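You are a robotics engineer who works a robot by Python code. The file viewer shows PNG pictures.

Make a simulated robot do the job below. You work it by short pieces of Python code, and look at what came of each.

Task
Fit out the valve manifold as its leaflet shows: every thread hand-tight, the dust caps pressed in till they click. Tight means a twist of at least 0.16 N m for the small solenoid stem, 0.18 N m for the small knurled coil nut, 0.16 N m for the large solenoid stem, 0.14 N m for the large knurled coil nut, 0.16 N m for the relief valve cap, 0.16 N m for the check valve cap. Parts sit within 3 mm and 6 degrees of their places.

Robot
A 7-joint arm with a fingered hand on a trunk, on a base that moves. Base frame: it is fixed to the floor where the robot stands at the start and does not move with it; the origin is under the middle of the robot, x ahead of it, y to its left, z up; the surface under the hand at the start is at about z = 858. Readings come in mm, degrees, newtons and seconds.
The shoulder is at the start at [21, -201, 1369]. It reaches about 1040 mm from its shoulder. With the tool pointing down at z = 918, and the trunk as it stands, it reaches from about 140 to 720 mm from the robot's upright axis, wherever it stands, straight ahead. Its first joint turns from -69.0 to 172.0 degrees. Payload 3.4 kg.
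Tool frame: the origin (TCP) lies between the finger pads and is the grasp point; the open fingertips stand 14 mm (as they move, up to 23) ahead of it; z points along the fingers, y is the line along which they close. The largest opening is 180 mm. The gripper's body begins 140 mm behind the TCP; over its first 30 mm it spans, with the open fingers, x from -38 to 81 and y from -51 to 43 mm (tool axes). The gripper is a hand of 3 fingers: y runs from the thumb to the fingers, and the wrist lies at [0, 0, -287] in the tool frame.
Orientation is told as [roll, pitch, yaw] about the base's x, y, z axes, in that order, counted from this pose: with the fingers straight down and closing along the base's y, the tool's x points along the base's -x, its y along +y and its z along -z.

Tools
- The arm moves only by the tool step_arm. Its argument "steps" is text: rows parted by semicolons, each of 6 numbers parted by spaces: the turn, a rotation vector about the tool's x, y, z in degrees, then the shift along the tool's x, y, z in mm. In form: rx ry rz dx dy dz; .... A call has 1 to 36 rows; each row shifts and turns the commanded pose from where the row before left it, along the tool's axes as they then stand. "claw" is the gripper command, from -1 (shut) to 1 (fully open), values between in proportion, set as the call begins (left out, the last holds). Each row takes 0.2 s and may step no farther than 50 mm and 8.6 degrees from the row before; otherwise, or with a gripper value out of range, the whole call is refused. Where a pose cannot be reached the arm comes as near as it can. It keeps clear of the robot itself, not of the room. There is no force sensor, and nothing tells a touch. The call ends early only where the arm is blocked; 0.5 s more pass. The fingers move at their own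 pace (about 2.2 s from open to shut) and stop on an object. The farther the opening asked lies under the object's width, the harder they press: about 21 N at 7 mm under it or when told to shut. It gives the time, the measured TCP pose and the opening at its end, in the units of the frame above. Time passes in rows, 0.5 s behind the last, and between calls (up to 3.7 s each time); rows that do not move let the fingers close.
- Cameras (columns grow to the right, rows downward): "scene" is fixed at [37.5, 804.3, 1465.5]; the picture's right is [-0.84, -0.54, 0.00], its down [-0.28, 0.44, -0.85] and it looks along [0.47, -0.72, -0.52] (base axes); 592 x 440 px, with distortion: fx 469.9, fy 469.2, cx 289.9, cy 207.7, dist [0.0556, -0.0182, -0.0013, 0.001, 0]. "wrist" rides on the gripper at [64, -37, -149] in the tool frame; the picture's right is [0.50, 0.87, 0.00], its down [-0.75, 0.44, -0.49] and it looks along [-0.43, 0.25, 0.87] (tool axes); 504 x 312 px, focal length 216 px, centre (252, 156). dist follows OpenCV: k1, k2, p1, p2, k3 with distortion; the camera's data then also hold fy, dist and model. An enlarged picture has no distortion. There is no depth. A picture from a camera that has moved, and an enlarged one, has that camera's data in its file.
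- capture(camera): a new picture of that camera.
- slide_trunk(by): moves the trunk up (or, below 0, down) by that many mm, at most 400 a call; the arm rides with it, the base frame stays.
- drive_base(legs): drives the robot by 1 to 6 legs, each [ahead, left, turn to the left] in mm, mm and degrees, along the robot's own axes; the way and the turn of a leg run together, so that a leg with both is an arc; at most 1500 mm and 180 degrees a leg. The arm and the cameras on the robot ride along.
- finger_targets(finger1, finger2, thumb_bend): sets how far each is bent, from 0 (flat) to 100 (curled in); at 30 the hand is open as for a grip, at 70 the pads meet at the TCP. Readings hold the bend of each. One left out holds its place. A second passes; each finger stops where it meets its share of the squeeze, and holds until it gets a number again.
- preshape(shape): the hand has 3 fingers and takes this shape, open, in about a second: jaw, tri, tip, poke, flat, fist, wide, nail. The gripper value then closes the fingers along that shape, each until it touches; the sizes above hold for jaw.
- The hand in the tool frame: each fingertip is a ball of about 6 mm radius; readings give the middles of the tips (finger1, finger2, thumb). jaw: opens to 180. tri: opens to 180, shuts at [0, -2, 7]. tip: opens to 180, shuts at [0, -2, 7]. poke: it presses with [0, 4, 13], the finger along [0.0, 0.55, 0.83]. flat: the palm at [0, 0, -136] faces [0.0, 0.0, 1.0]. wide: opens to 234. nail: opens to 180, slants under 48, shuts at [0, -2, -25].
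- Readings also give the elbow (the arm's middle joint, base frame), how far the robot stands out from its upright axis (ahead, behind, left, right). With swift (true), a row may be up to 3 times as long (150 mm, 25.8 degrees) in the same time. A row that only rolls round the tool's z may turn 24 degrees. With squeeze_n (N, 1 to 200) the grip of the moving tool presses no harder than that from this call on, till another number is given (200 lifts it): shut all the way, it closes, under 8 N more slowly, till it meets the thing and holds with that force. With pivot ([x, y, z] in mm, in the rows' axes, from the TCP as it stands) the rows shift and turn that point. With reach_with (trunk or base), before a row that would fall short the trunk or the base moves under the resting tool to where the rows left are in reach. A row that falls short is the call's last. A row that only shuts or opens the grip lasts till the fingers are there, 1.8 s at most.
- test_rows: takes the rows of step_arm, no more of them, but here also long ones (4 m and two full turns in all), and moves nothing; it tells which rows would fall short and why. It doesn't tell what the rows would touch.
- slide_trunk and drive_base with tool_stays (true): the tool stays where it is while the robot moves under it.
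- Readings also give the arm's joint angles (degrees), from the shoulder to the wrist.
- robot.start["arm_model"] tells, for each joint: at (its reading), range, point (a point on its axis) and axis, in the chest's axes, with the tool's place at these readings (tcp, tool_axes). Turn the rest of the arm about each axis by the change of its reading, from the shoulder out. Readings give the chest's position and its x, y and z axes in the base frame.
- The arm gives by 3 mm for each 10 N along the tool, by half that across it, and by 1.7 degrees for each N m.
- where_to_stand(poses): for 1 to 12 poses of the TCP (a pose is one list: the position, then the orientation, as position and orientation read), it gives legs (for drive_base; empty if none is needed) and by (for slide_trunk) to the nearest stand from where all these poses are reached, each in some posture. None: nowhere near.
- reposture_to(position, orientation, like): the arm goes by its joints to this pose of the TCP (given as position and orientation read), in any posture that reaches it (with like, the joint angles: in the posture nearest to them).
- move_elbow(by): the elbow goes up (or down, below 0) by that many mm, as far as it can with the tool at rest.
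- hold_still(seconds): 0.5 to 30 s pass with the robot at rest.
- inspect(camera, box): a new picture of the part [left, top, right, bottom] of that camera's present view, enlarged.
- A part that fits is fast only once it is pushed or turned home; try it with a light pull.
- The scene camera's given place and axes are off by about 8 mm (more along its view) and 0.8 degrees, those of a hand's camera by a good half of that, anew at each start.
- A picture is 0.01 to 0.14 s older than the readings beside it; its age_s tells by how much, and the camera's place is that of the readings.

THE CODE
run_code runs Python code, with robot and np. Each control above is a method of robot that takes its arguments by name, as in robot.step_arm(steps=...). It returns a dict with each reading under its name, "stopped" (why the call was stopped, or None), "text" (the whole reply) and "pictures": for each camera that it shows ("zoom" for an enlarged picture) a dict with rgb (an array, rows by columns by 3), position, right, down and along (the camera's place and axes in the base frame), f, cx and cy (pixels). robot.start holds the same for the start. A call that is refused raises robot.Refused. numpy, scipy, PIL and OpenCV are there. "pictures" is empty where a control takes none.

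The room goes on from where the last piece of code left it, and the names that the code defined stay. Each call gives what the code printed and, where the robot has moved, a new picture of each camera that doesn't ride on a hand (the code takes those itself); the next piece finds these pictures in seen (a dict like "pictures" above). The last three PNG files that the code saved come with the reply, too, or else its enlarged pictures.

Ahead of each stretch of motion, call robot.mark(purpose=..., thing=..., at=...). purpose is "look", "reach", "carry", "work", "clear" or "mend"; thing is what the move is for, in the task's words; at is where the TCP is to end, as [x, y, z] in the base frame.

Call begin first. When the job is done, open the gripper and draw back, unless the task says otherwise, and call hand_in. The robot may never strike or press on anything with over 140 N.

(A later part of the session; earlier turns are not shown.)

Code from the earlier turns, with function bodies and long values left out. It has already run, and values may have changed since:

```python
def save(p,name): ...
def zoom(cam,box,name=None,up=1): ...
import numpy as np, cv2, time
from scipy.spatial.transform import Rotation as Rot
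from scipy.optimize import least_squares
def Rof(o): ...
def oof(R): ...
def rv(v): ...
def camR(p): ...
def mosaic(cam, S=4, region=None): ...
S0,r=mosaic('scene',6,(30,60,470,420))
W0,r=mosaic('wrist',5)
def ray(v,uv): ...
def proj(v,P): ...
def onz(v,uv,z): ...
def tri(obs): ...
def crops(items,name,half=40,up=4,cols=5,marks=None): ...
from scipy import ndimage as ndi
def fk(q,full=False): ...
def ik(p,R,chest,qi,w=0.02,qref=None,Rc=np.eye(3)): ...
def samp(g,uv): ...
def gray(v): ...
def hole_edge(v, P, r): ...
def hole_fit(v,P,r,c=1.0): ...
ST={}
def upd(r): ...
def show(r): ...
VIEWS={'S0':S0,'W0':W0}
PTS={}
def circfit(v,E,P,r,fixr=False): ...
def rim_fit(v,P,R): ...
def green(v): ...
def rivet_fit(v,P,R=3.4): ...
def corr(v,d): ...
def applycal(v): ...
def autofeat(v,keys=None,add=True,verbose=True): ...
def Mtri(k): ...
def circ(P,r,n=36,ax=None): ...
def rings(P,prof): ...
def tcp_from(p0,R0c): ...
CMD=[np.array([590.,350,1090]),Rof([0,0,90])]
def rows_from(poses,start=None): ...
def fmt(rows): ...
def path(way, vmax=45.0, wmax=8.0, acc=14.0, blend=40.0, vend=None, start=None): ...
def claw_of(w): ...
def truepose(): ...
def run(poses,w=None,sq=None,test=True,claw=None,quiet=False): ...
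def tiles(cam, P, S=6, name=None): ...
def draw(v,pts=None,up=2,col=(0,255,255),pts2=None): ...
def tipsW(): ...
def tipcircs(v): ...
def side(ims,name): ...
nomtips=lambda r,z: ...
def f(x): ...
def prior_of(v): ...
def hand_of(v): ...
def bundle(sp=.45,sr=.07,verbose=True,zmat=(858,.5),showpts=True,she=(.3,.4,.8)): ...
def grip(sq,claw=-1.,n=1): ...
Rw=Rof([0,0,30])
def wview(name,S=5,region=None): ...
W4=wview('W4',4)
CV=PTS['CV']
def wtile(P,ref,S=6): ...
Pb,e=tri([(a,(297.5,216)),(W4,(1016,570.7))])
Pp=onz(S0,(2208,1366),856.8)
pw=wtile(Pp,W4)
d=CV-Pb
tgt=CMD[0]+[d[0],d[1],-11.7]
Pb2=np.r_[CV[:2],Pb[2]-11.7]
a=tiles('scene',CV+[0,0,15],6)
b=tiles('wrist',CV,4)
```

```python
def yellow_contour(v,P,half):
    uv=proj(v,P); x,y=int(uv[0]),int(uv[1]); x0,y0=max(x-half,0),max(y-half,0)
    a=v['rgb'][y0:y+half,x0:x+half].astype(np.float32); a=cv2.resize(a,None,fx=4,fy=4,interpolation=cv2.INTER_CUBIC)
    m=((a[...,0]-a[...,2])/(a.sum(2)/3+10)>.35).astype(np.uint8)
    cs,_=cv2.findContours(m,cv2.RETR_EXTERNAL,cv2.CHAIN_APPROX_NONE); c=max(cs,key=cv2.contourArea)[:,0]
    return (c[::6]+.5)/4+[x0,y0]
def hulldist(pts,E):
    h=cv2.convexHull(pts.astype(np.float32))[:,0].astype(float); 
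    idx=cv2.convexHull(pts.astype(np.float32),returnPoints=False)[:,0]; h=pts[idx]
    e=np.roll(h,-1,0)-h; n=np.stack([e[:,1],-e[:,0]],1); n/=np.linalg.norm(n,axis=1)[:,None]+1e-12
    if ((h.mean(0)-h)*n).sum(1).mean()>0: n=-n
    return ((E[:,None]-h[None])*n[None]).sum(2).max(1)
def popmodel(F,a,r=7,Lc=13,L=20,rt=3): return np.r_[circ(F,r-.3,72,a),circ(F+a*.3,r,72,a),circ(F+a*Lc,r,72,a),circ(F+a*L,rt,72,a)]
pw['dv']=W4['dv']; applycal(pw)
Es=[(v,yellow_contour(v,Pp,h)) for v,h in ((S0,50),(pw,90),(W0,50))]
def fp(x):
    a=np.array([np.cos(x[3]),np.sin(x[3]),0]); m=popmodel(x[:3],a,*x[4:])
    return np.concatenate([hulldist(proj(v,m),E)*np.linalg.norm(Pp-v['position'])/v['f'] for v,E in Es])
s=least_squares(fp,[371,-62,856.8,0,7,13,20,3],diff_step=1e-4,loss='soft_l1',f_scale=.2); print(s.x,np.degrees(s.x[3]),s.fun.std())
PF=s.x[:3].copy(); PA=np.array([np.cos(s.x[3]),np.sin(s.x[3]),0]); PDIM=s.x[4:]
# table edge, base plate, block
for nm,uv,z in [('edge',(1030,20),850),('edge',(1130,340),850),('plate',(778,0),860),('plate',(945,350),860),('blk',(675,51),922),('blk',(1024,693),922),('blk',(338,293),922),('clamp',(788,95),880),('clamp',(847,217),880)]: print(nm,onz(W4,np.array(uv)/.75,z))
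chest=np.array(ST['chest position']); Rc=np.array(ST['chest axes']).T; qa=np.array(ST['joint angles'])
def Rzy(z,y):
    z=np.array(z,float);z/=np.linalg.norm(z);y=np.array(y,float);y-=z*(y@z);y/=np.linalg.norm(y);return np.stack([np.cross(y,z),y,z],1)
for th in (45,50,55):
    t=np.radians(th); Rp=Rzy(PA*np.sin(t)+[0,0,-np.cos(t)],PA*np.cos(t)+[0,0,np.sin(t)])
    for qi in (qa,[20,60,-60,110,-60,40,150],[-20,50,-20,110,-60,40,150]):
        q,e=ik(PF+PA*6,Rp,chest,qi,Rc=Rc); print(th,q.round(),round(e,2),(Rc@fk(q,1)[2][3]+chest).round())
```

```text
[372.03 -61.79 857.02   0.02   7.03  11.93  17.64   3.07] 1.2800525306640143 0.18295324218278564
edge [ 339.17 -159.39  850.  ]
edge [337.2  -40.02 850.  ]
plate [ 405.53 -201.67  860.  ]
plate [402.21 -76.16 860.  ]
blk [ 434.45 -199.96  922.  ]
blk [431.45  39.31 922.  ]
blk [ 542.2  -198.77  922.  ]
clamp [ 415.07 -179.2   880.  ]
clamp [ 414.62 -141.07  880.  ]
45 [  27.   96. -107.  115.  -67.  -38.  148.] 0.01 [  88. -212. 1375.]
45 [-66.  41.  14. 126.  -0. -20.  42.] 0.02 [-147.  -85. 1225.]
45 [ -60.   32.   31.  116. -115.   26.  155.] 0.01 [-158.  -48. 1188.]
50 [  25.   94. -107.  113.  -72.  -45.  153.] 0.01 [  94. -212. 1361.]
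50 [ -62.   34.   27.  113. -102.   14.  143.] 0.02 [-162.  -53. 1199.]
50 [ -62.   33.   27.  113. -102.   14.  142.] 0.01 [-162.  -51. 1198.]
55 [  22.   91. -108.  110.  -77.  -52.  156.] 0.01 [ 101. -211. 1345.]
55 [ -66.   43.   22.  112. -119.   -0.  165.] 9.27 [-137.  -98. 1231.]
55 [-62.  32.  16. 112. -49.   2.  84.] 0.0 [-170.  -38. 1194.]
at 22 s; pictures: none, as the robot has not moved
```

```python
t=np.radians(50); Rp=Rzy(PA*np.sin(t)+[0,0,-np.cos(t)],PA*np.cos(t)+[0,0,np.sin(t)]); print(oof(Rp))
pin=PF+PA*5.5+[0,0,1.3]; Gp=pin-Rp@np.array([0,7.5,7]); print(pin,Gp)
def slerp(A,B,t): return A@Rot.from_rotvec(t*Rot.from_matrix(A.T@B).as_rotvec()).as_matrix()
ps=path([(CMD[0]+[0,0,45],slerp(Rw,Rp,.05)),(Gp+[10,-10,135],slerp(Rw,Rp,.7)),(Gp+[0,0,40],Rp)],blend=40)
print(len(ps))
for i,(p,R) in enumerate(ps):
    T=p+nomtips(min(96,23+(i+1)*8),10)@R.T; print(p.round(),T.round().tolist())
print(robot.test_rows(steps=fmt(rows_from(ps+[(Gp,Rp)])))['text'])
q=qa.copy()
for p,R in ps:
    q,e=ik(p,R,chest,q,Rc=Rc); print(q.round(),round(e,1))
```

```text
[ 50.     0.   -88.72]
[377.53 -61.66 858.32] [367.35 -61.89 857.08]
20
[ 462. -123.  946.] [[431.0, -122.0, 935.0], [478.0, -96.0, 936.0], [477.0, -150.0, 935.0]]
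[ 462. -122.  967.] [[423.0, -119.0, 957.0], [484.0, -90.0, 959.0], [479.0, -157.0, 957.0]]
[ 457. -120.  981.] [[411.0, -111.0, 969.0], [487.0, -83.0, 976.0], [474.0, -163.0, 969.0]]
[ 449. -115.  983.] [[397.0, -98.0, 970.0], [490.0, -76.0, 981.0], [463.0, -167.0, 968.0]]
[ 441. -110.  984.] [[385.0, -84.0, 970.0], [492.0, -72.0, 987.0], [451.0, -170.0, 965.0]]
[ 433. -106.  985.] [[374.0, -68.0, 970.0], [495.0, -70.0, 994.0], [437.0, -173.0, 961.0]]
[ 426. -101.  986.] [[365.0, -51.0, 971.0], [497.0, -70.0, 1001.0], [422.0, -175.0, 957.0]]
[418. -96. 987.] [[358.0, -33.0, 973.0], [499.0, -73.0, 1009.0], [405.0, -175.0, 951.0]]
[410. -91. 988.] [[353.0, -15.0, 976.0], [500.0, -78.0, 1016.0], [387.0, -173.0, 945.0]]
[402. -87. 989.] [[355.0, -3.0, 980.0], [493.0, -85.0, 1021.0], [371.0, -164.0, 940.0]]
[394. -82. 990.] [[357.0, 7.0, 984.0], [484.0, -93.0, 1025.0], [356.0, -152.0, 936.0]]
[386. -77. 991.] [[360.0, 15.0, 989.0], [473.0, -100.0, 1027.0], [342.0, -140.0, 932.0]]
[379. -73. 989.] [[364.0, 22.0, 991.0], [461.0, -108.0, 1026.0], [331.0, -127.0, 925.0]]
[376. -70. 976.] [[371.0, 26.0, 983.0], [452.0, -116.0, 1013.0], [323.0, -114.0, 908.0]]
[374. -68. 957.] [[380.0, 27.0, 969.0], [443.0, -125.0, 994.0], [319.0, -102.0, 885.0]]
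[372. -66. 937.] [[388.0, 27.0, 956.0], [432.0, -132.0, 973.0], [316.0, -90.0, 863.0]]
[370. -64. 920.] [[395.0, 26.0, 944.0], [422.0, -138.0, 954.0], [314.0, -79.0, 843.0]]
[368. -63. 908.] [[400.0, 24.0, 935.0], [415.0, -142.0, 940.0], [313.0, -70.0, 829.0]]
[368. -62. 900.] [[403.0, 23.0, 930.0], [410.0, -143.0, 931.0], [313.0, -65.0, 820.0]]
[367. -62. 897.] [[404.0, 22.0, 927.0], [408.0, -144.0, 927.0], [313.0, -63.0, 817.0]]
every row is in reach
fingertips at the last pose, as now bent (base frame): [[380.0, -40.0, 862.0], [381.0, -82.0, 862.0], [358.0, -62.0, 835.0]]
[ 54.  89. -74.  97. -93.  70.  70.] 0.0
[ 55.  91. -73.  98. -90.  71.  71.] 0.0
[ 55.  94. -74. 100. -87.  68.  74.] 0.0
[ 54.  97. -75. 101. -83.  63.  78.] 0.0
[ 53. 100. -77. 103. -79.  58.  82.] 0.0
[ 52. 104. -79. 105. -75.  52.  85.] 0.0
[ 51. 107. -82. 108. -71.  45.  87.] 0.0
[ 51. 110. -85. 110. -67.  39.  89.] 0.0
[ 50. 112. -89. 113. -62.  32.  90.] 0.0
[ 50. 115. -93. 116. -57.  26.  89.] 0.0
[ 50. 117. -98. 119. -50.  19.  87.] 0.0
[  52.  119. -104.  122.  -43.   13.   83.] 0.0
[  57.  121. -112.  125.  -36.    8.   79.] 0.0
[  66.  122. -123.  127.  -34.    3.   78.] 0.0
[  77.  124. -134.  126.  -38.    0.   83.] 0.0
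[  87.  126. -143.  124.  -46.   -2.   92.] 0.0
[  92.  127. -147.  121.  -68.   -3.  119.] 0.0
[  85.  119. -147.  119.  -80.  -15.  139.] 0.0
[  78.  112. -147.  119.  -78.  -25.  144.] 0.0
[  76.  110. -147.  119.  -77.  -29.  145.] 0.0
at 22 s; pictures: scene
```

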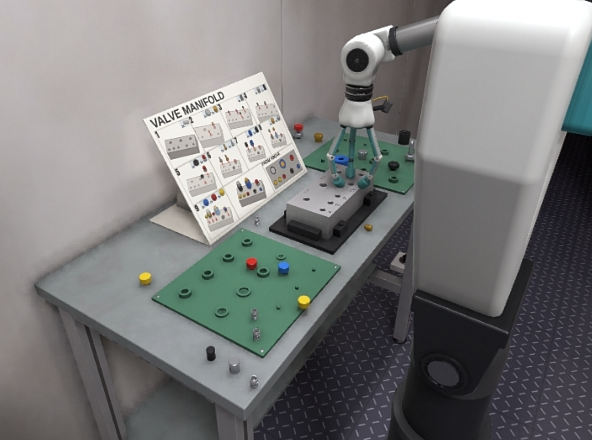

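```python
robot.mark(purpose='reach',thing='relief valve poppet',at=[float(x) for x in Gp])
r=run(ps,claw=1.)
r=upd(robot.finger_targets(finger1=62,finger2=62)); show(r); print(r['bend']); ST['true']=truepose()
W5=wview('W5',4); autofeat(W5)
m=popmodel(PF,PA,*PDIM)
draw(W5,tipcircs(W5),.75,pts2=m).save('b.png')
a=tiles('scene',PF+[0,0,20],4); draw(a,tipcircs(a),2,pts2=m[::4]).save('a.png')
```

```text
stopped: None | t 26.5 pos [365.4, -62.4, 898.7] ori [50.0, 0.1, -88.6] w 179.9 q [76.2, 110.6, -147.8, 119.4, -76.4, -29.2, 143.3] tips [[84.0, 47.6, 7.9], [-84.3, 48.5, 7.9], [-0.2, -97.1, 7.8]]
["joints allow a turn about the tool's z of: [20.0, -320.0]"]
  true [366.25 -61.8  897.03] [ 50.15   0.09 -88.48] true-cmd [-1.1   0.09 -0.05] [ 0.09 -0.15  0.24]
stopped: None | t 28.9 pos [367.3, -63.3, 896.9] ori [50.0, 0.1, -88.5] w 110.9 q [76.4, 110.1, -148.0, 119.2, -76.0, -29.4, 143.2] tips [[38.8, 23.0, 15.8], [-39.7, 22.8, 15.4], [-0.2, -97.1, 7.8]]
[52.0, 52.0, 28.0]
RV False [-1.03  2.63] r 8.50 sd 0.15 n 29
T False [0.88 1.18] r 6.40 sd 0.14 n 15
SV2 False [-0.77  2.37] r 10.03 sd 0.14 n 47
CV False [-0.67  2.66] r 8.61 sd 0.17 n 48
P False [-0.71  2.86] r 7.42 sd 0.14 n 54
A False [-0.63  2.8 ] r 7.42 sd 0.12 n 57
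SV1 False [-1.44  3.26] r 8.76 sd 0.11 n 33
r2 False [-1.08  4.27] r 3.91 sd 0.18 n 38
r5 False [-0.49  2.31] r 3.79 sd 0.22 n 35
at 29 s; pictures: scene, b.png, a.png
```

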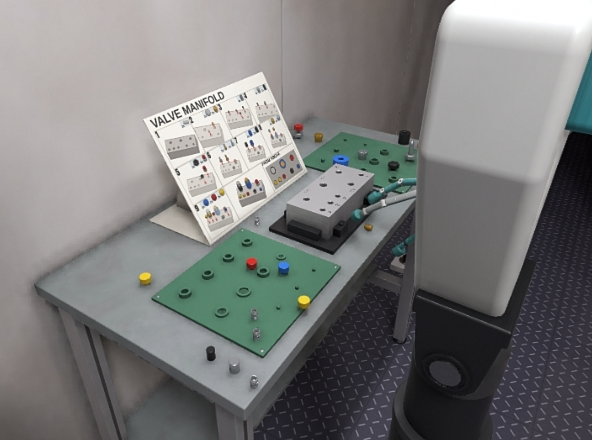

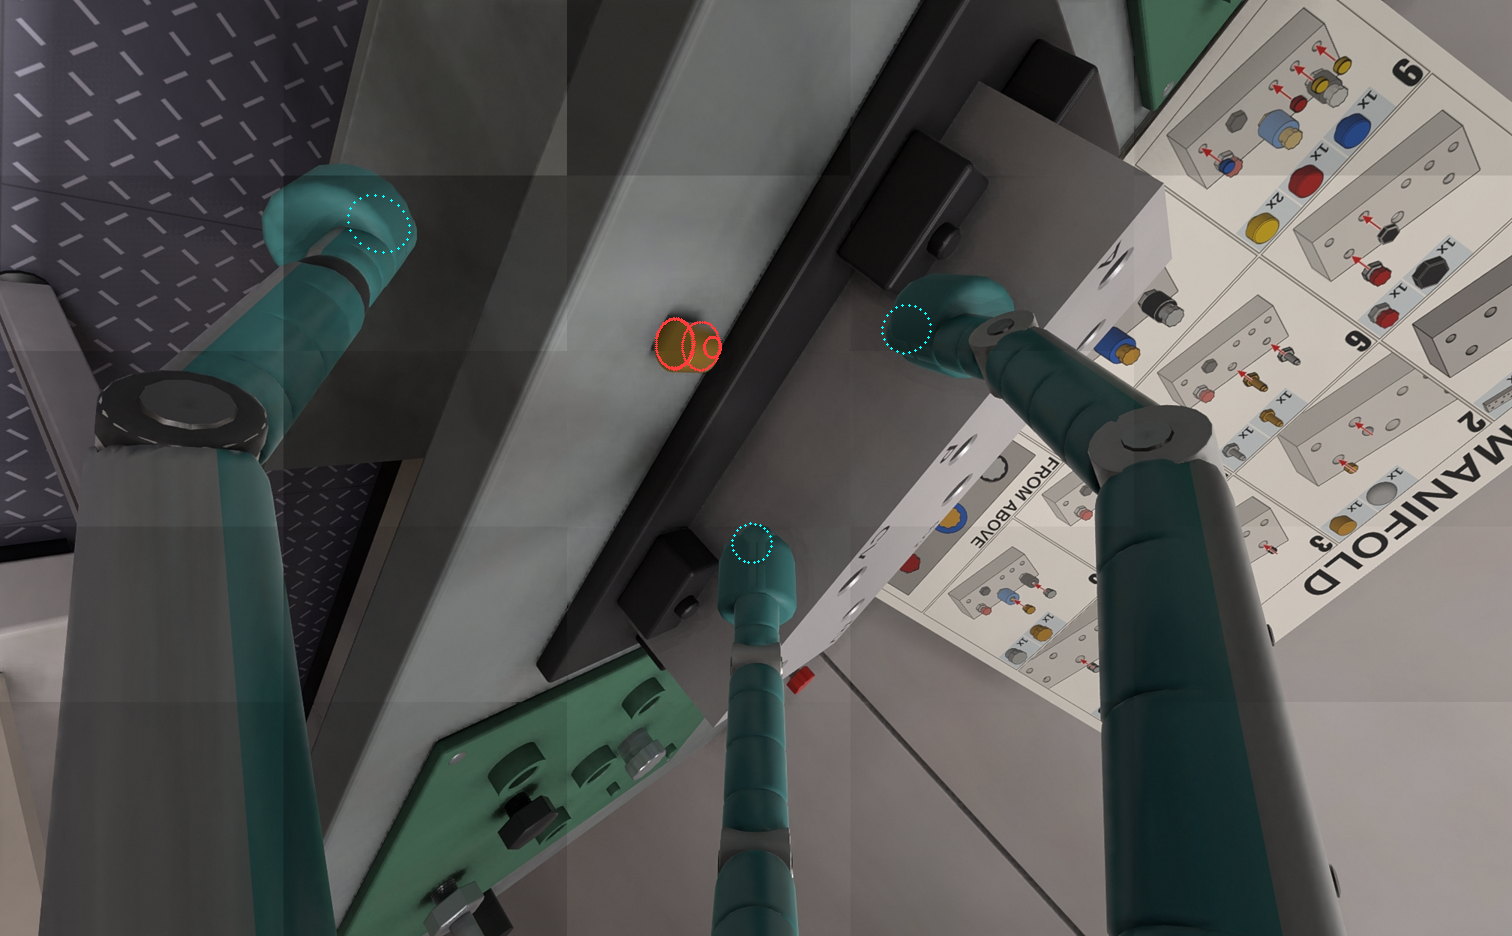

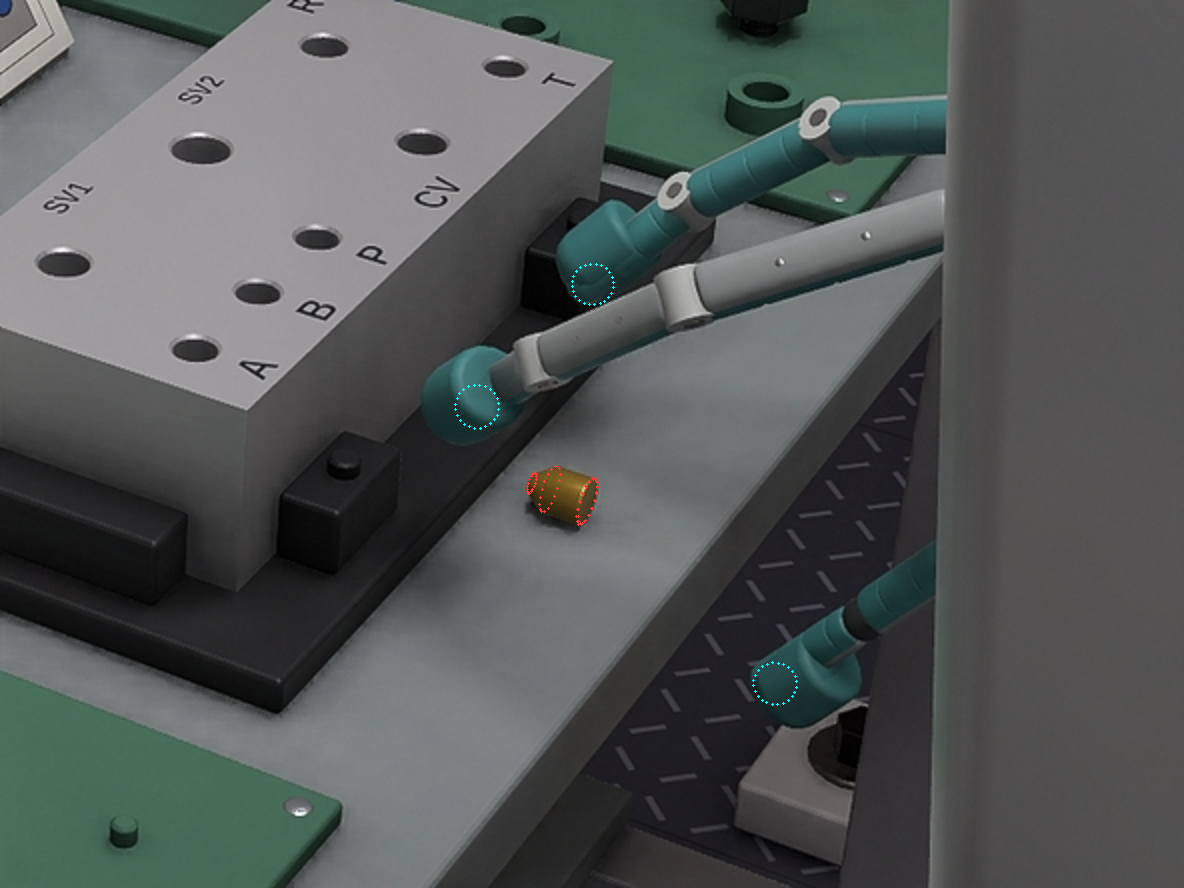

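```python
pin=PF+PA*5.5+[0,0,1.0]; Gp=pin-Rp@np.array([0,7.5,9.9])+[.6,0,0]; print(Gp)
r=run(path([(Gp,Rp)],vmax=16,acc=7)); print(r['bend'],tipsW())
a=tiles('scene',PF+[0,0,10],6); b=tiles('wrist',PF,4)
side([draw(a,tipcircs(a),1.5,pts2=m[::4]),draw(b,tipcircs(b),1.5,pts2=m[::4])],'a.png')
```

```text
[365.73 -61.94 858.64]
stopped: None | t 31.4 pos [366.2, -61.5, 857.6] ori [50.0, 0.1, -88.5] w 95.7 q [67.1, 97.6, -148.0, 113.8, -75.0, -42.1, 149.9] tips [[21.1, 12.1, 6.9], [-21.2, 11.7, 8.6], [-0.2, -97.1, 7.8]]
["joints allow a turn about the tool's z of: [20.0, -320.0]"]
  true [364.91 -62.73 857.53] [ 49.98  -0.01 -88.52] true-cmd [-0.82 -0.79 -1.11] [-0.01  0.02  0.2 ]
[62.0, 62.0, 28.0] [[377.42 -41.3  862.35]
 [379.56 -83.56 860.96]
 [308.46 -64.41 778.16]]
at 31 s; pictures: scene, a.png
```

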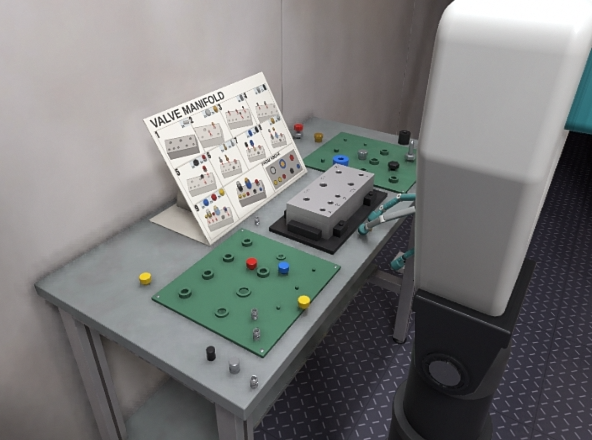

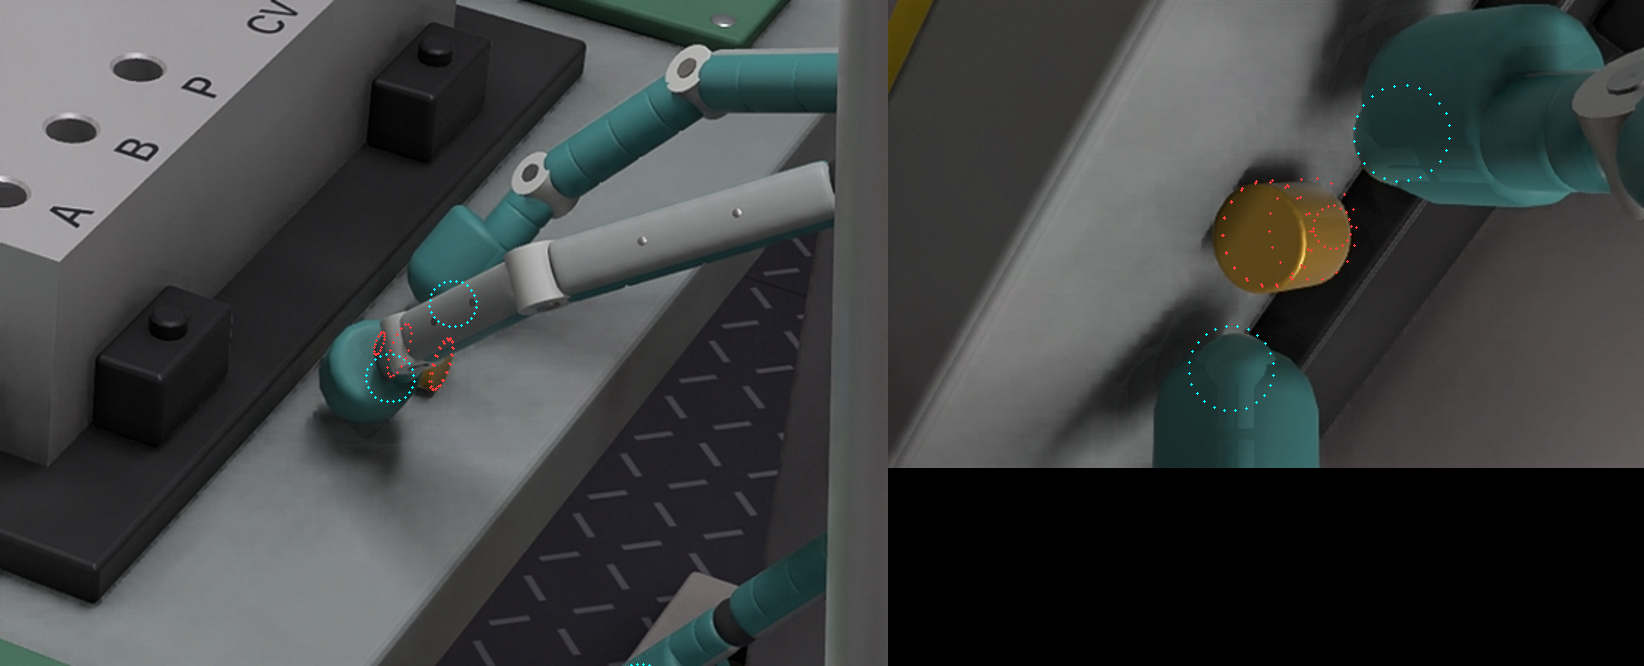

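```python
r=run([(CMD[0]+[1.8,0,-.6],Rp)])
r=upd(robot.finger_targets(finger1=70,finger2=70)); show(r); print(r['bend']); ST['true']=truepose()
a=tiles('scene',PF+[0,0,10],6); b=tiles('wrist',PF,4)
side([draw(a,tipcircs(a),1.5,pts2=m[::4]),draw(b,tipcircs(b),1.5,pts2=m[::4])],'a.png')
```

```text
stopped: None | t 32.0 pos [366.2, -62.6, 858.2] ori [50.0, 0.1, -88.6] w 95.6 q [67.1, 97.6, -147.8, 113.8, -74.8, -42.0, 149.9] tips [[21.1, 12.1, 6.9], [-21.7, 12.1, 7.3], [-0.2, -97.1, 7.8]]
["joints allow a turn about the tool's z of: [20.0, -320.0]"]
  true [366.93 -62.46 857.32] [ 50.     0.13 -88.52] true-cmd [-0.6  -0.52 -0.72] [0.13 0.   0.2 ]
stopped: None | t 33.4 pos [367.7, -62.6, 857.6] ori [50.0, 0.2, -88.4] w 88.2 q [67.2, 97.6, -147.8, 113.8, -74.8, -42.0, 149.9] tips [[12.2, 6.8, 9.6], [-12.4, 6.0, 9.6], [-0.2, -97.1, 7.8]]
[67.0, 67.0, 28.0]
at 33 s; pictures: scene, a.png
```

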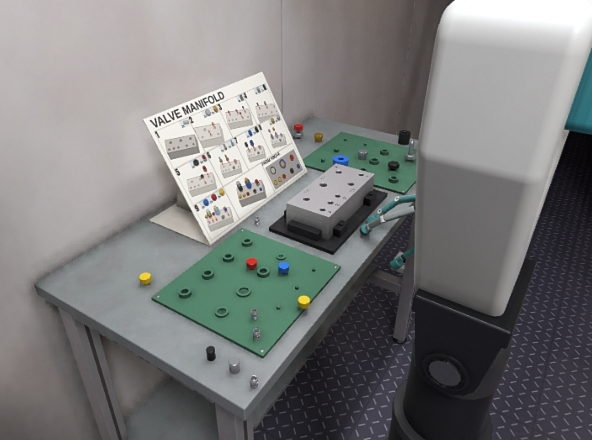

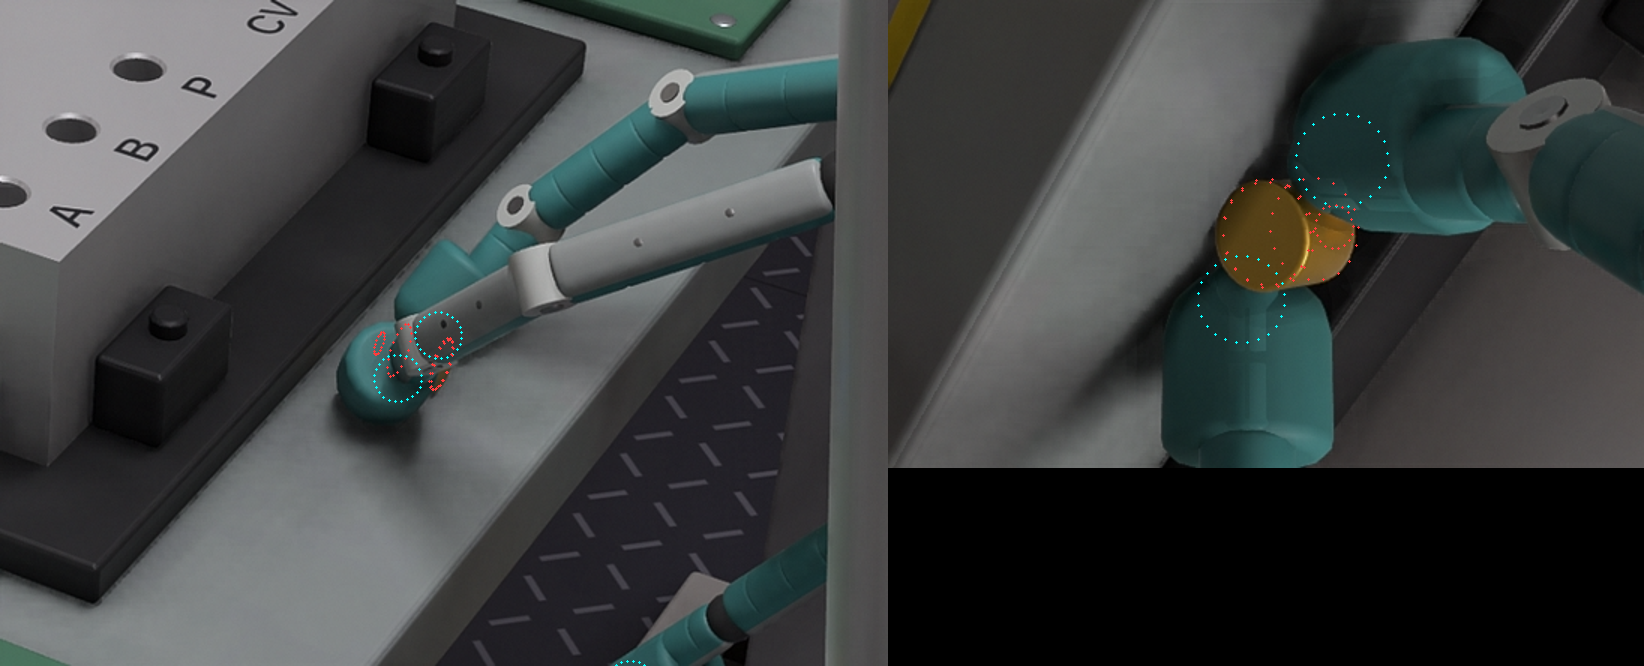

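```python
robot.mark(purpose='carry',thing='relief valve poppet',at=[515,-159,935])
r=run(path([(CMD[0]+[0,0,110],Rp)],vmax=30,acc=8)); print(r['bend'])
Pn=PF+[0,0,110]; m2=popmodel(Pn,PA,*PDIM)
a=tiles('scene',Pn,6); b=tiles('wrist',Pn,4)
side([draw(a,tipcircs(a),1.5,pts2=m2[::4]),draw(b,tipcircs(b),1.5,pts2=m2[::4])],'a.png')
```

```text
stopped: None | t 35.7 pos [366.1, -61.1, 968.5] ori [50.0, 0.1, -88.6] w 87.4 q [49.5, 115.3, -121.0, 128.6, -74.3, -29.3, 146.2] tips [[11.1, 6.0, 9.1], [-12.6, 4.4, 8.2], [-0.2, -97.1, 7.8]]
["joints allow a turn about the tool's z of: [80.0, -330.0]"]
  true [366.89 -61.66 966.93] [ 49.97   0.16 -88.53] true-cmd [-0.64  0.28 -1.11] [0.16 0.03 0.19]
[67.0, 67.0, 28.0]
at 36 s; pictures: scene, a.png
```

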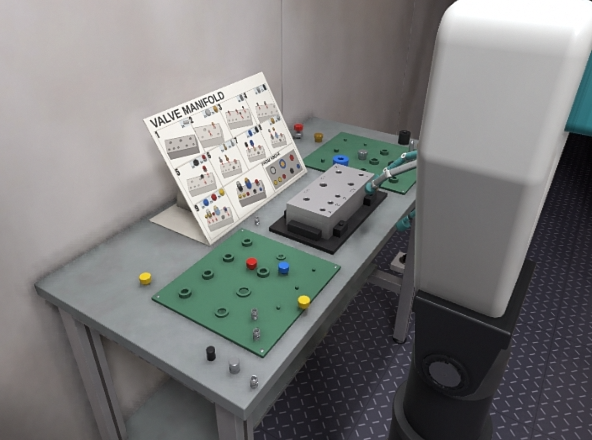

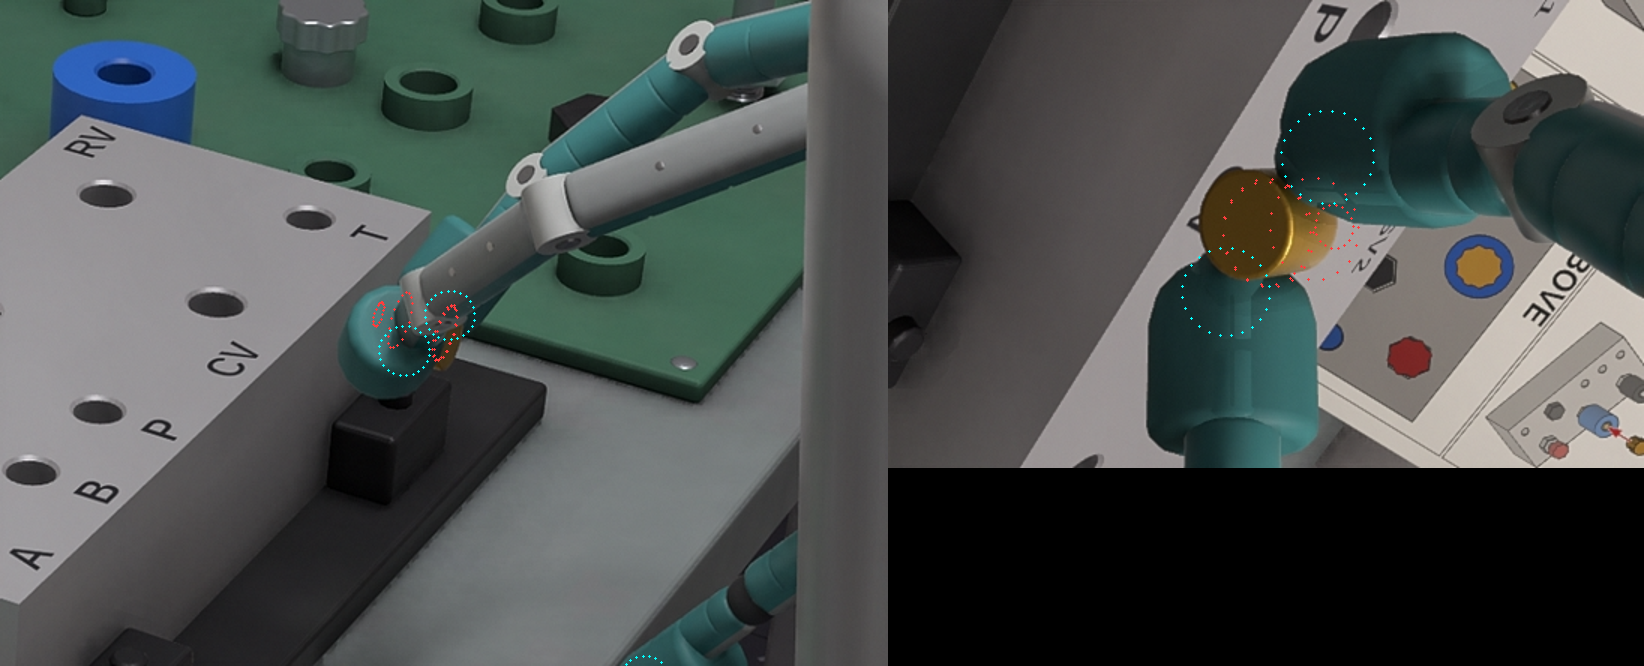

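```python
RV=PTS['RV']; ph=np.radians(-60); t=np.radians(40)
Rq=Rzy([np.sin(t)*np.cos(ph),np.sin(t)*np.sin(ph),-np.cos(t)],[-np.cos(t)*np.cos(ph),-np.cos(t)*np.sin(ph),-np.sin(t)]); print(oof(Rq))
pt=np.array([-.7,5.2,8.6]); Hq=np.r_[RV[:2],947]-Rq@pt
Rmid=Rof([5,0,-30])
ps=path([(np.array([440,-110,1000.]),Rmid),(Hq+[0,0,40],Rq),(Hq,Rq)],blend=40); print(len(ps))
q=np.array(ST['joint angles']); tp=np.array(ST['fingertips'])
for p,R in ps:
    q,e=ik(p,R,chest,q,Rc=Rc); print(p.round(),(p+tp@R.T).round()[2],q.round(),round(e,1))
print(robot.test_rows(steps=fmt(rows_from(ps+[(Hq-[0,0,18],Rq)])))['text'])
```

```text
[-40.  -0.  30.]
23
[369. -63. 969.] [312. -67. 890.] [  50.  116. -119.  127.  -75.  -26.  147.] 0.0
[373. -66. 971.] [313. -74. 895.] [  51.  117. -116.  127.  -75.  -19.  146.] 0.0
[380. -70. 973.] [316. -86. 902.] [  53.  118. -112.  126.  -73.   -9.  141.] 0.0
[387. -75. 977.] [ 320. -101.  911.] [  49.  118. -106.  125.  -63.   -2.  130.] 0.0
[395. -80. 980.] [ 327. -116.  921.] [ 49. 117. -97. 122. -76.  11. 142.] 0.0
[402. -85. 983.] [ 334. -130.  931.] [ 50. 115. -92. 119. -77.  22. 140.] 0.0
[410. -90. 987.] [ 343. -145.  941.] [ 52. 113. -87. 117. -78.  32. 138.] 0.0
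[418. -95. 990.] [ 354. -158.  952.] [ 53. 109. -83. 113. -80.  42. 135.] 0.0
[ 425. -100.  994.] [ 366. -171.  963.] [ 55. 105. -80. 110. -82.  52. 133.] 0.0
[ 433. -105.  997.] [ 379. -183.  974.] [ 57. 101. -77. 107. -84.  62. 130.] 0.0
[ 441. -111.  999.] [ 394. -195.  984.] [ 58.  97. -75. 105. -88.  70. 127.] 0.0
[ 449. -116. 1000.] [ 411. -205.  992.] [ 59.  94. -73. 105. -93.  74. 125.] 0.0
[ 456. -121.  999.] [ 428. -214.  999.] [ 60.  93. -72. 106. -99.  76. 123.] 0.0
[ 464. -126.  999.] [ 445. -221. 1007.] [  60.   91.  -72.  108. -104.   79.  121.] 0.0
[ 472. -131.  999.] [ 463. -226. 1015.] [  60.   89.  -72.  110. -110.   80.  119.] 0.0
[ 479. -136.  998.] [ 480. -230. 1023.] [  60.   88.  -72.  111. -115.   82.  116.] 0.0
[ 487. -141.  998.] [ 498. -232. 1030.] [  60.   87.  -72.  113. -121.   83.  113.] 0.0
[ 495. -146.  998.] [ 514. -232. 1038.] [  60.   86.  -73.  115. -126.   84.  110.] 0.0
[ 502. -151.  997.] [ 531. -231. 1044.] [  59.   86.  -73.  117. -132.   84.  107.] 0.0
[ 509. -155.  996.] [ 545. -229. 1049.] [  59.   85.  -74.  118. -137.   84.  104.] 0.0
[ 514. -158.  981.] [ 553. -227. 1037.] [  57.   84.  -75.  119. -142.   82.  104.] 0.0
[ 514. -158.  964.] [ 554. -227. 1020.] [  56.   83.  -77.  117. -144.   81.  105.] 0.0
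[ 514. -158.  957.] [ 554. -227. 1013.] [  55.   83.  -77.  117. -144.   81.  106.] 0.0
every row is in reach
fingertips at the last pose, as now bent (base frame): [[506.0, -165.0, 928.0], [525.0, -153.0, 928.0], [554.0, -226.0, 995.0]]
at 36 s; pictures: scene
```

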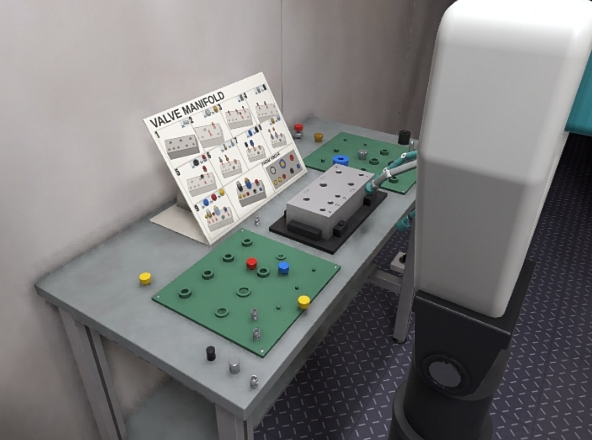

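```python
r=run(ps); print(r['bend'])
W6=wview('W6',4); autofeat(W6)
p,R=hand_of(W6); Pc=p+R@pt; F=Pc+[0,0,6]; m3=popmodel(F,np.array([0,0,-1.]),*PDIM)
a=tiles('scene',Pc-[0,0,8],6); b=wtile(Pc-[0,0,5],W6,6)
draw(W6,None,.75).save('b.png')
side([draw(a,circ(RV,8.45),1.5,pts2=m3[::4]),draw(b,circ(RV,8.45),1.5,pts2=m3[::4])],'a.png')
```

```text
stopped: None | t 40.7 pos [514.4, -156.7, 955.8] ori [-40.2, 0.1, 30.1] w 87.4 q [32.2, 81.6, -51.7, 118.4, -146.4, 83.9, 103.1] tips [[11.1, 6.0, 9.1], [-12.6, 4.4, 8.2], [-0.2, -97.1, 7.8]]
["joints allow a turn about the tool's z of: [70.0, -270.0]"]
  true [ 514.97 -156.8   955.67] [-40.19   0.11  30.11] true-cmd [ 1.26  1.17 -1.26] [-0.22  0.    0.11]
[67.0, 67.0, 28.0]
RV False [3.05 2.43] r 8.23 sd 0.06 n 24
T True [5.46 0.15] r 7.36 sd 0.02 n 72
SV2 True [3.66 4.2 ] r 9.95 sd 0.08 n 61
CV False [6.3  0.04] r 9.29 sd 0.13 n 12
r4 True [0.49 0.56] r 3.91 sd 0.13 n 45
at 41 s; pictures: scene, b.png, a.png
```

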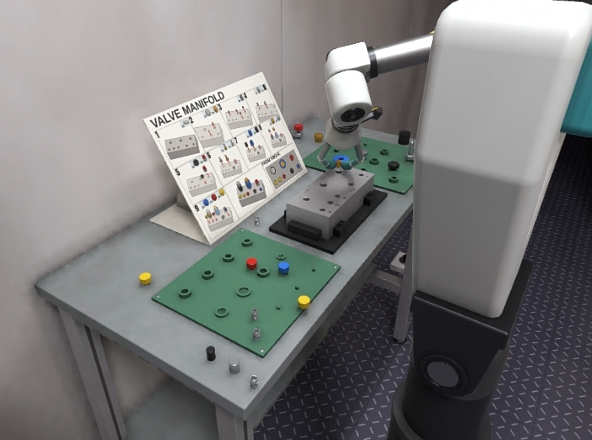

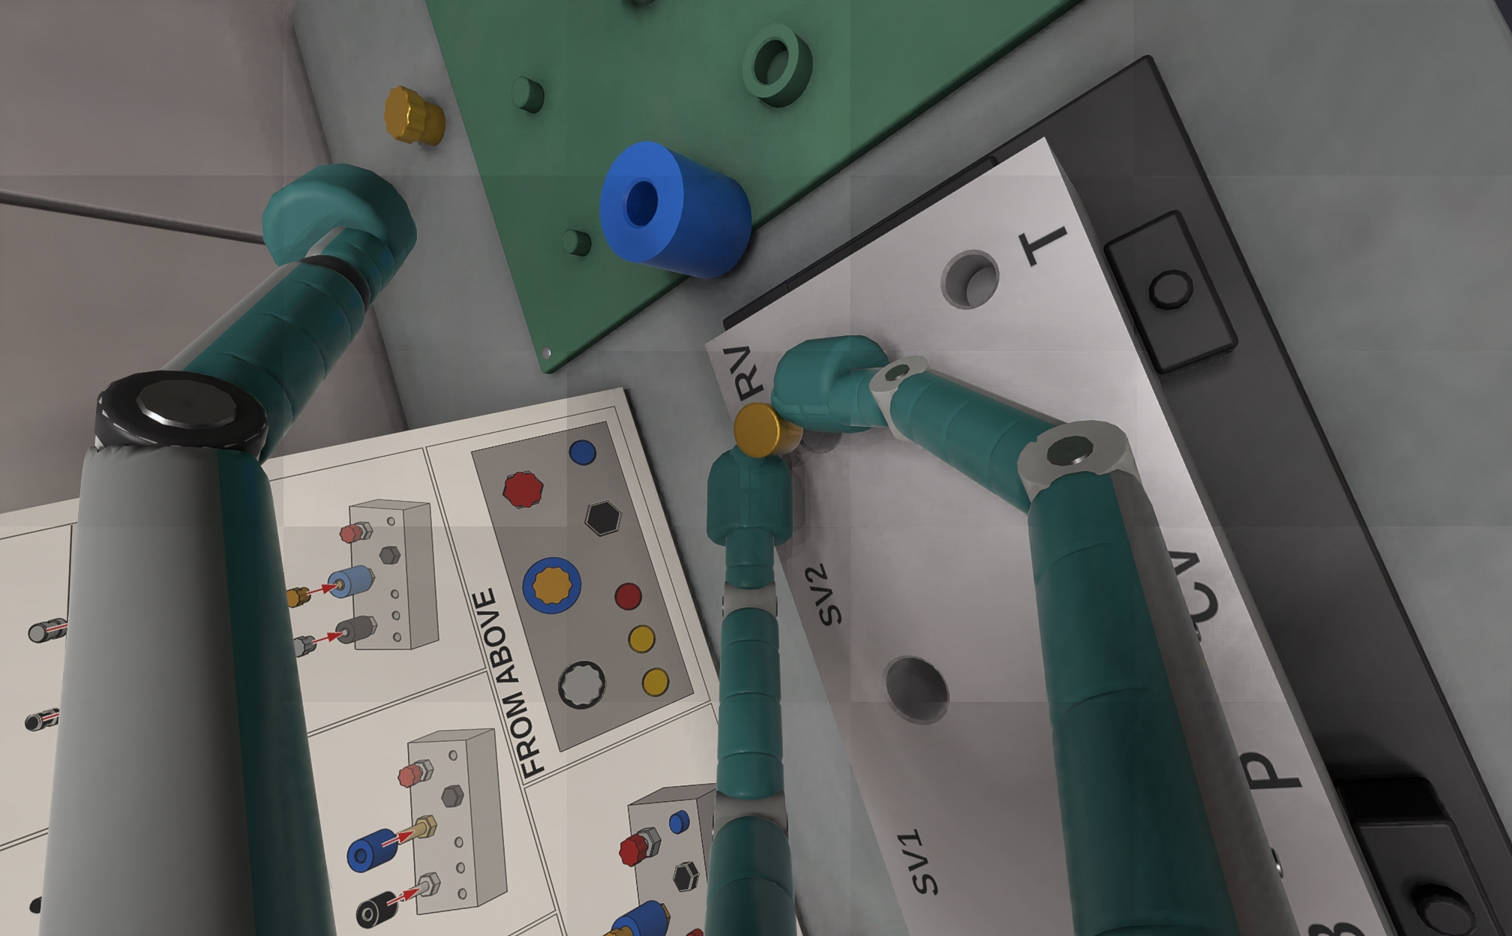

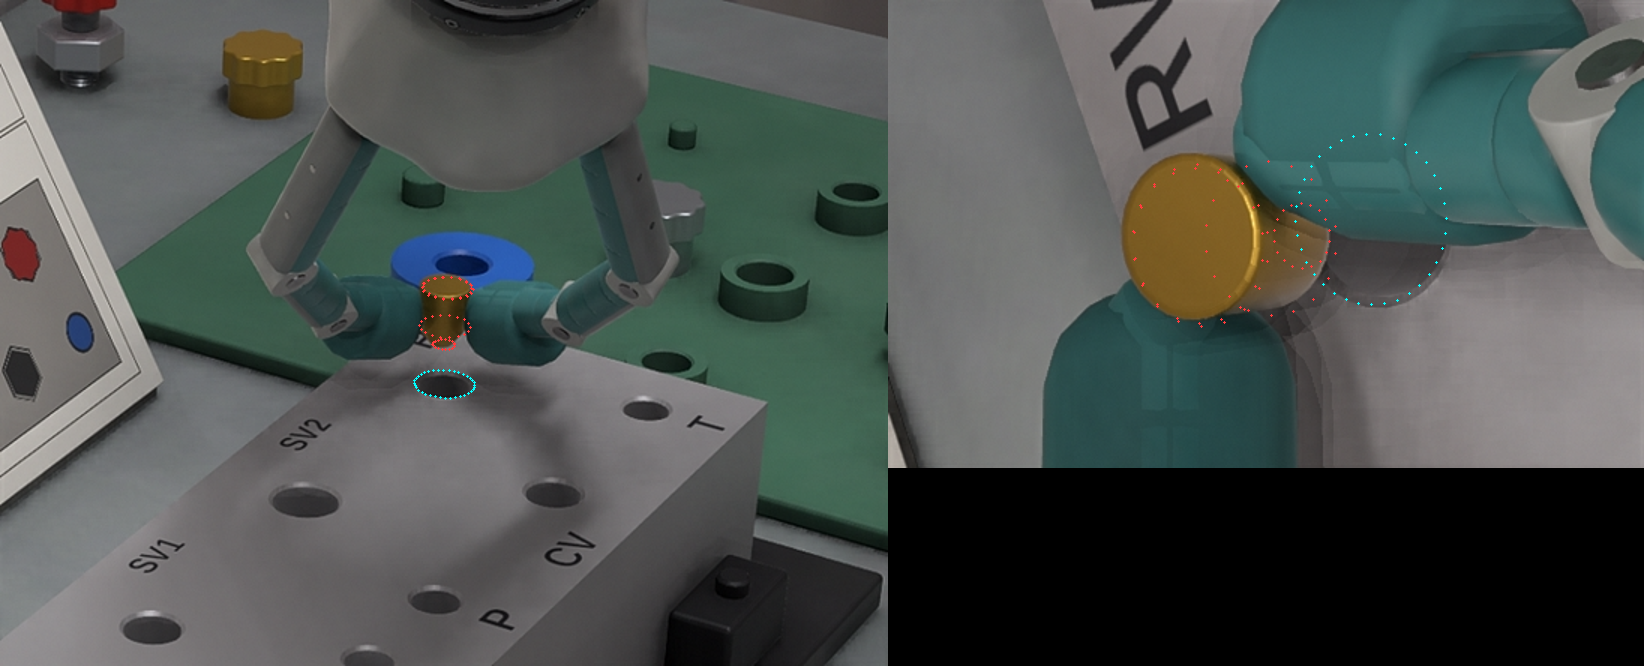

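```python
bundle(showpts=False); RV=PTS['RV']; applycal(a); b['dv']=W6['dv']; applycal(b)
def tealmask(v):
    x=v['rgb'].astype(np.float32); return ((x[...,1]-x[...,0])/(x.sum(2)/3+10)>.12)&((x[...,2]-x[...,0])/(x.sum(2)/3+10)>.12)
def notteal(v,E,d=3):
    tmk=ndi.binary_dilation(tealmask(v),iterations=d); return E[~tmk[E[:,1].astype(int).clip(0,tmk.shape[0]-1),E[:,0].astype(int).clip(0,tmk.shape[1]-1)]]
Ea=notteal(a,yellow_contour(a,Pc,40),2); Eb=notteal(b,yellow_contour(b,Pc,100),4)
def fp(x):
    ax=np.array([x[3],x[4],-1]); ax/=np.linalg.norm(ax); m=popmodel(x[:3],ax,*PDIM)
    return np.concatenate([hulldist(proj(v,m),E)*np.linalg.norm(Pc-v['position'])/v['f'] for v,E in ((a,Ea),(b,Eb))])
s=least_squares(fp,np.r_[F,0.01,0.01],loss='cauchy',f_scale=.2,x_scale=[1,1,1,.1,.1]); print(s.x,np.median(np.abs(s.fun)),RV)
ax=np.r_[s.x[3:],-1]; ax/=np.linalg.norm(ax); F2=s.x[:3]; m3=popmodel(F2,ax,*PDIM); print('tip',F2+ax*17.64,'shoulder',F2+ax*12,'hand',hand_of(W6)[0],CMD[0])
crops([(a,proj(a,Pc),'s',proj(a,m3[::3])),(a,proj(a,Pc),'s',Ea),(b,proj(b,Pc),'w',proj(b,m3[::3])),(b,proj(b,Pc),'w',Eb)],'a.png',80,4,2)
```

```text
S0 rms px 0.09 max sp1 0.18 22 
W0 rms px 0.05 max r4 0.09 14 [-0.26  0.42  0.22  0.02  0.    0.02]
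W1 rms px 0.09 max sp4 0.24 13 [ 0.14 -0.49  0.36 -0.02 -0.05 -0.07]
W2 rms px 0.19 max ball 0.40 9 [-0.13  0.22 -0.22 -0.01  0.01 -0.  ]
W3 rms px 0.24 max ball 0.37 2 [-0.06 -0.23  0.28 -0.02  0.02 -0.03]
W4 rms px 0.05 max SV2 0.12 5 [-0.24  0.41  0.13  0.02 -0.01  0.06]
W6 rms px 0.08 max T 0.12 3 [ 0.71 -0.28 -0.57 -0.04 -0.    0.02]
cost 15.856075064409737 scene [ 6.22 -7.84 -1.36 -0.47 -0.24 -0.48] [0.93 0.66 0.76 0.03 0.05 0.04] 
wrist [ 0.32 -2.06  3.02 -0.4  -0.06 -0.3 ] [0.27 0.37 0.47 0.05 0.05 0.06]
[ 517.27 -159.66  951.01    0.05   -0.07] 0.07477878926551085 [ 514.96 -158.65  921.8 ]
tip [ 518.08 -160.97  933.43] shoulder [ 517.82 -160.55  939.05] hand [ 515.09 -157.51  955.59] [ 513.71 -157.98  956.93]
at 41 s; pictures: a.png
```

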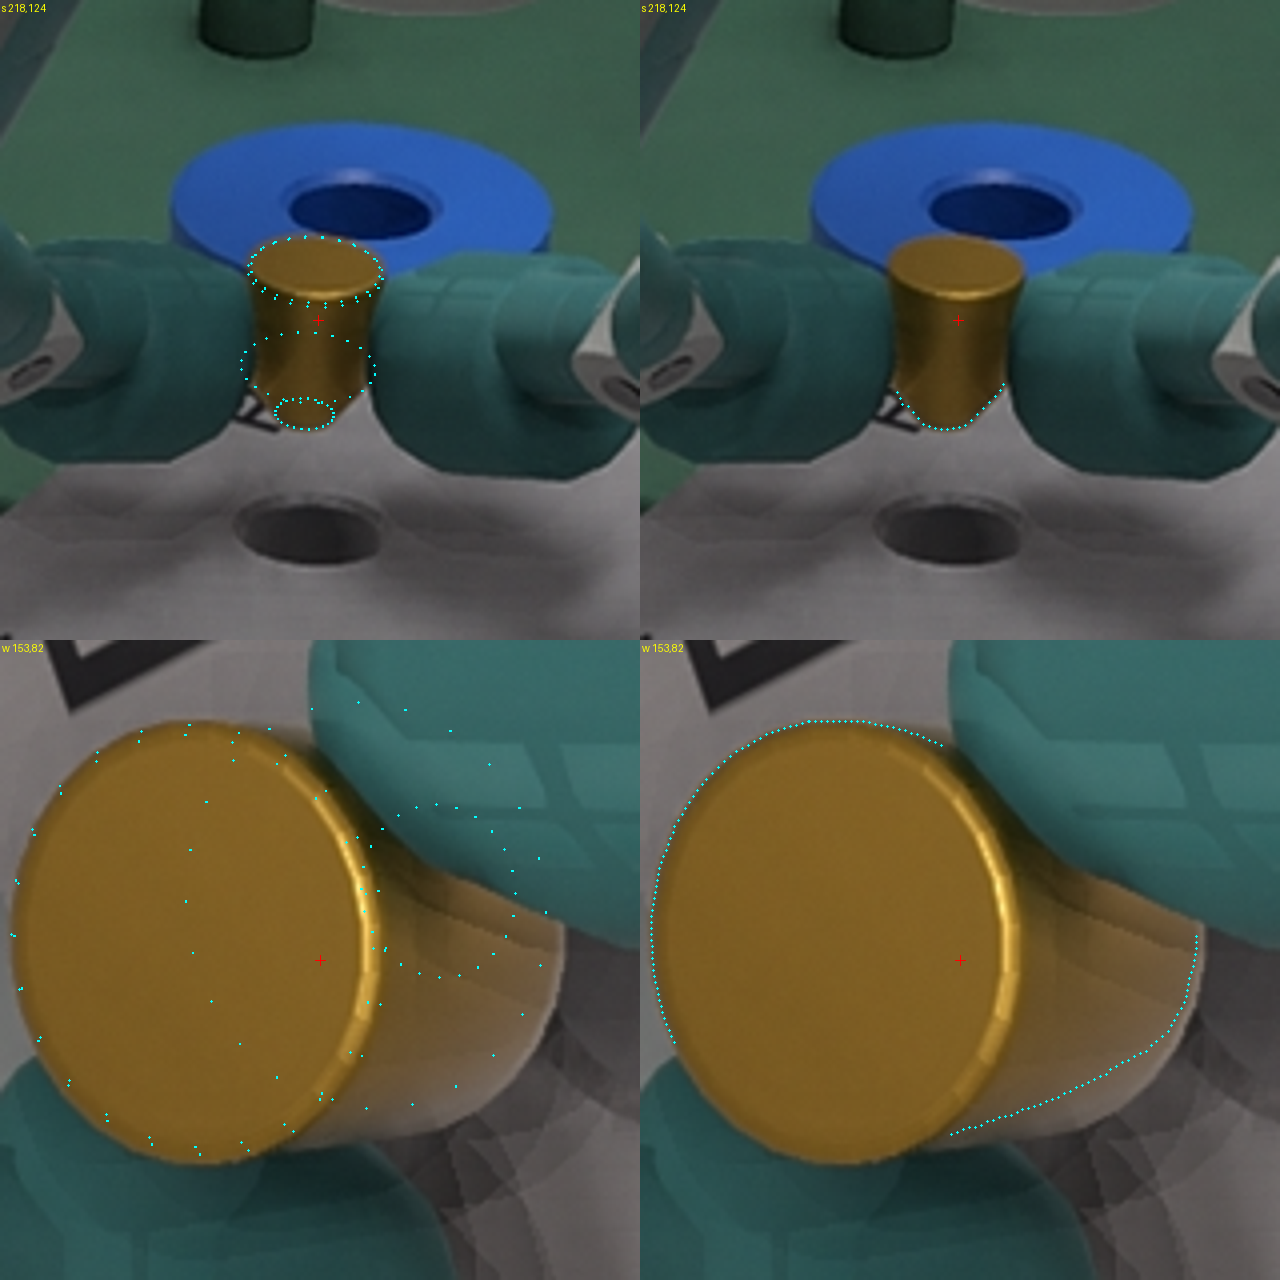

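```python
man=np.array([(564,940),(558,1000),(535,1060),(490,1105),(440,1128),(370,1140),(300,1150),(210,1165),(130,1142)],float); man=(man-[0,640])/4+[153,82]
Eb2=np.r_[Eb[Eb[:,0]<153+300/4],man,man,man]
Ea2=np.r_[Ea,np.array([(315,235),(280,241),(352,243)])/4+[218,124]]
def fp(x):
    ax=np.array([x[3],x[4],-1]); ax/=np.linalg.norm(ax); m=popmodel(x[:3],ax,7.0,12,18,3)
    return np.concatenate([hulldist(proj(v,m),E)*np.linalg.norm(Pc-v['position'])/v['f'] for v,E in ((a,Ea2),(b,Eb2))])
s=least_squares(fp,np.r_[F2,0.01,0.01],loss='cauchy',f_scale=.2,x_scale=[1,1,1,.1,.1]); print(s.x,np.median(np.abs(s.fun)),RV)
ax=np.r_[s.x[3:],-1]; ax/=np.linalg.norm(ax); F2=s.x[:3]; m3=popmodel(F2,ax,7,12,18,3); print('tip',F2+ax*18,'shoulder',F2+ax*12)
crops([(a,proj(a,Pc),'s',proj(a,m3[::3])),(b,proj(b,Pc),'w',proj(b,m3[::3]))],'a.png',80,4,2)
```

```text
[ 516.77 -159.67  952.23    0.02    0.06] 0.04256305496593377 [ 514.96 -158.65  921.8 ]
tip [ 517.1  -158.66  934.26] shoulder [ 516.99 -159.    940.25]
at 41 s; pictures: a.png
```

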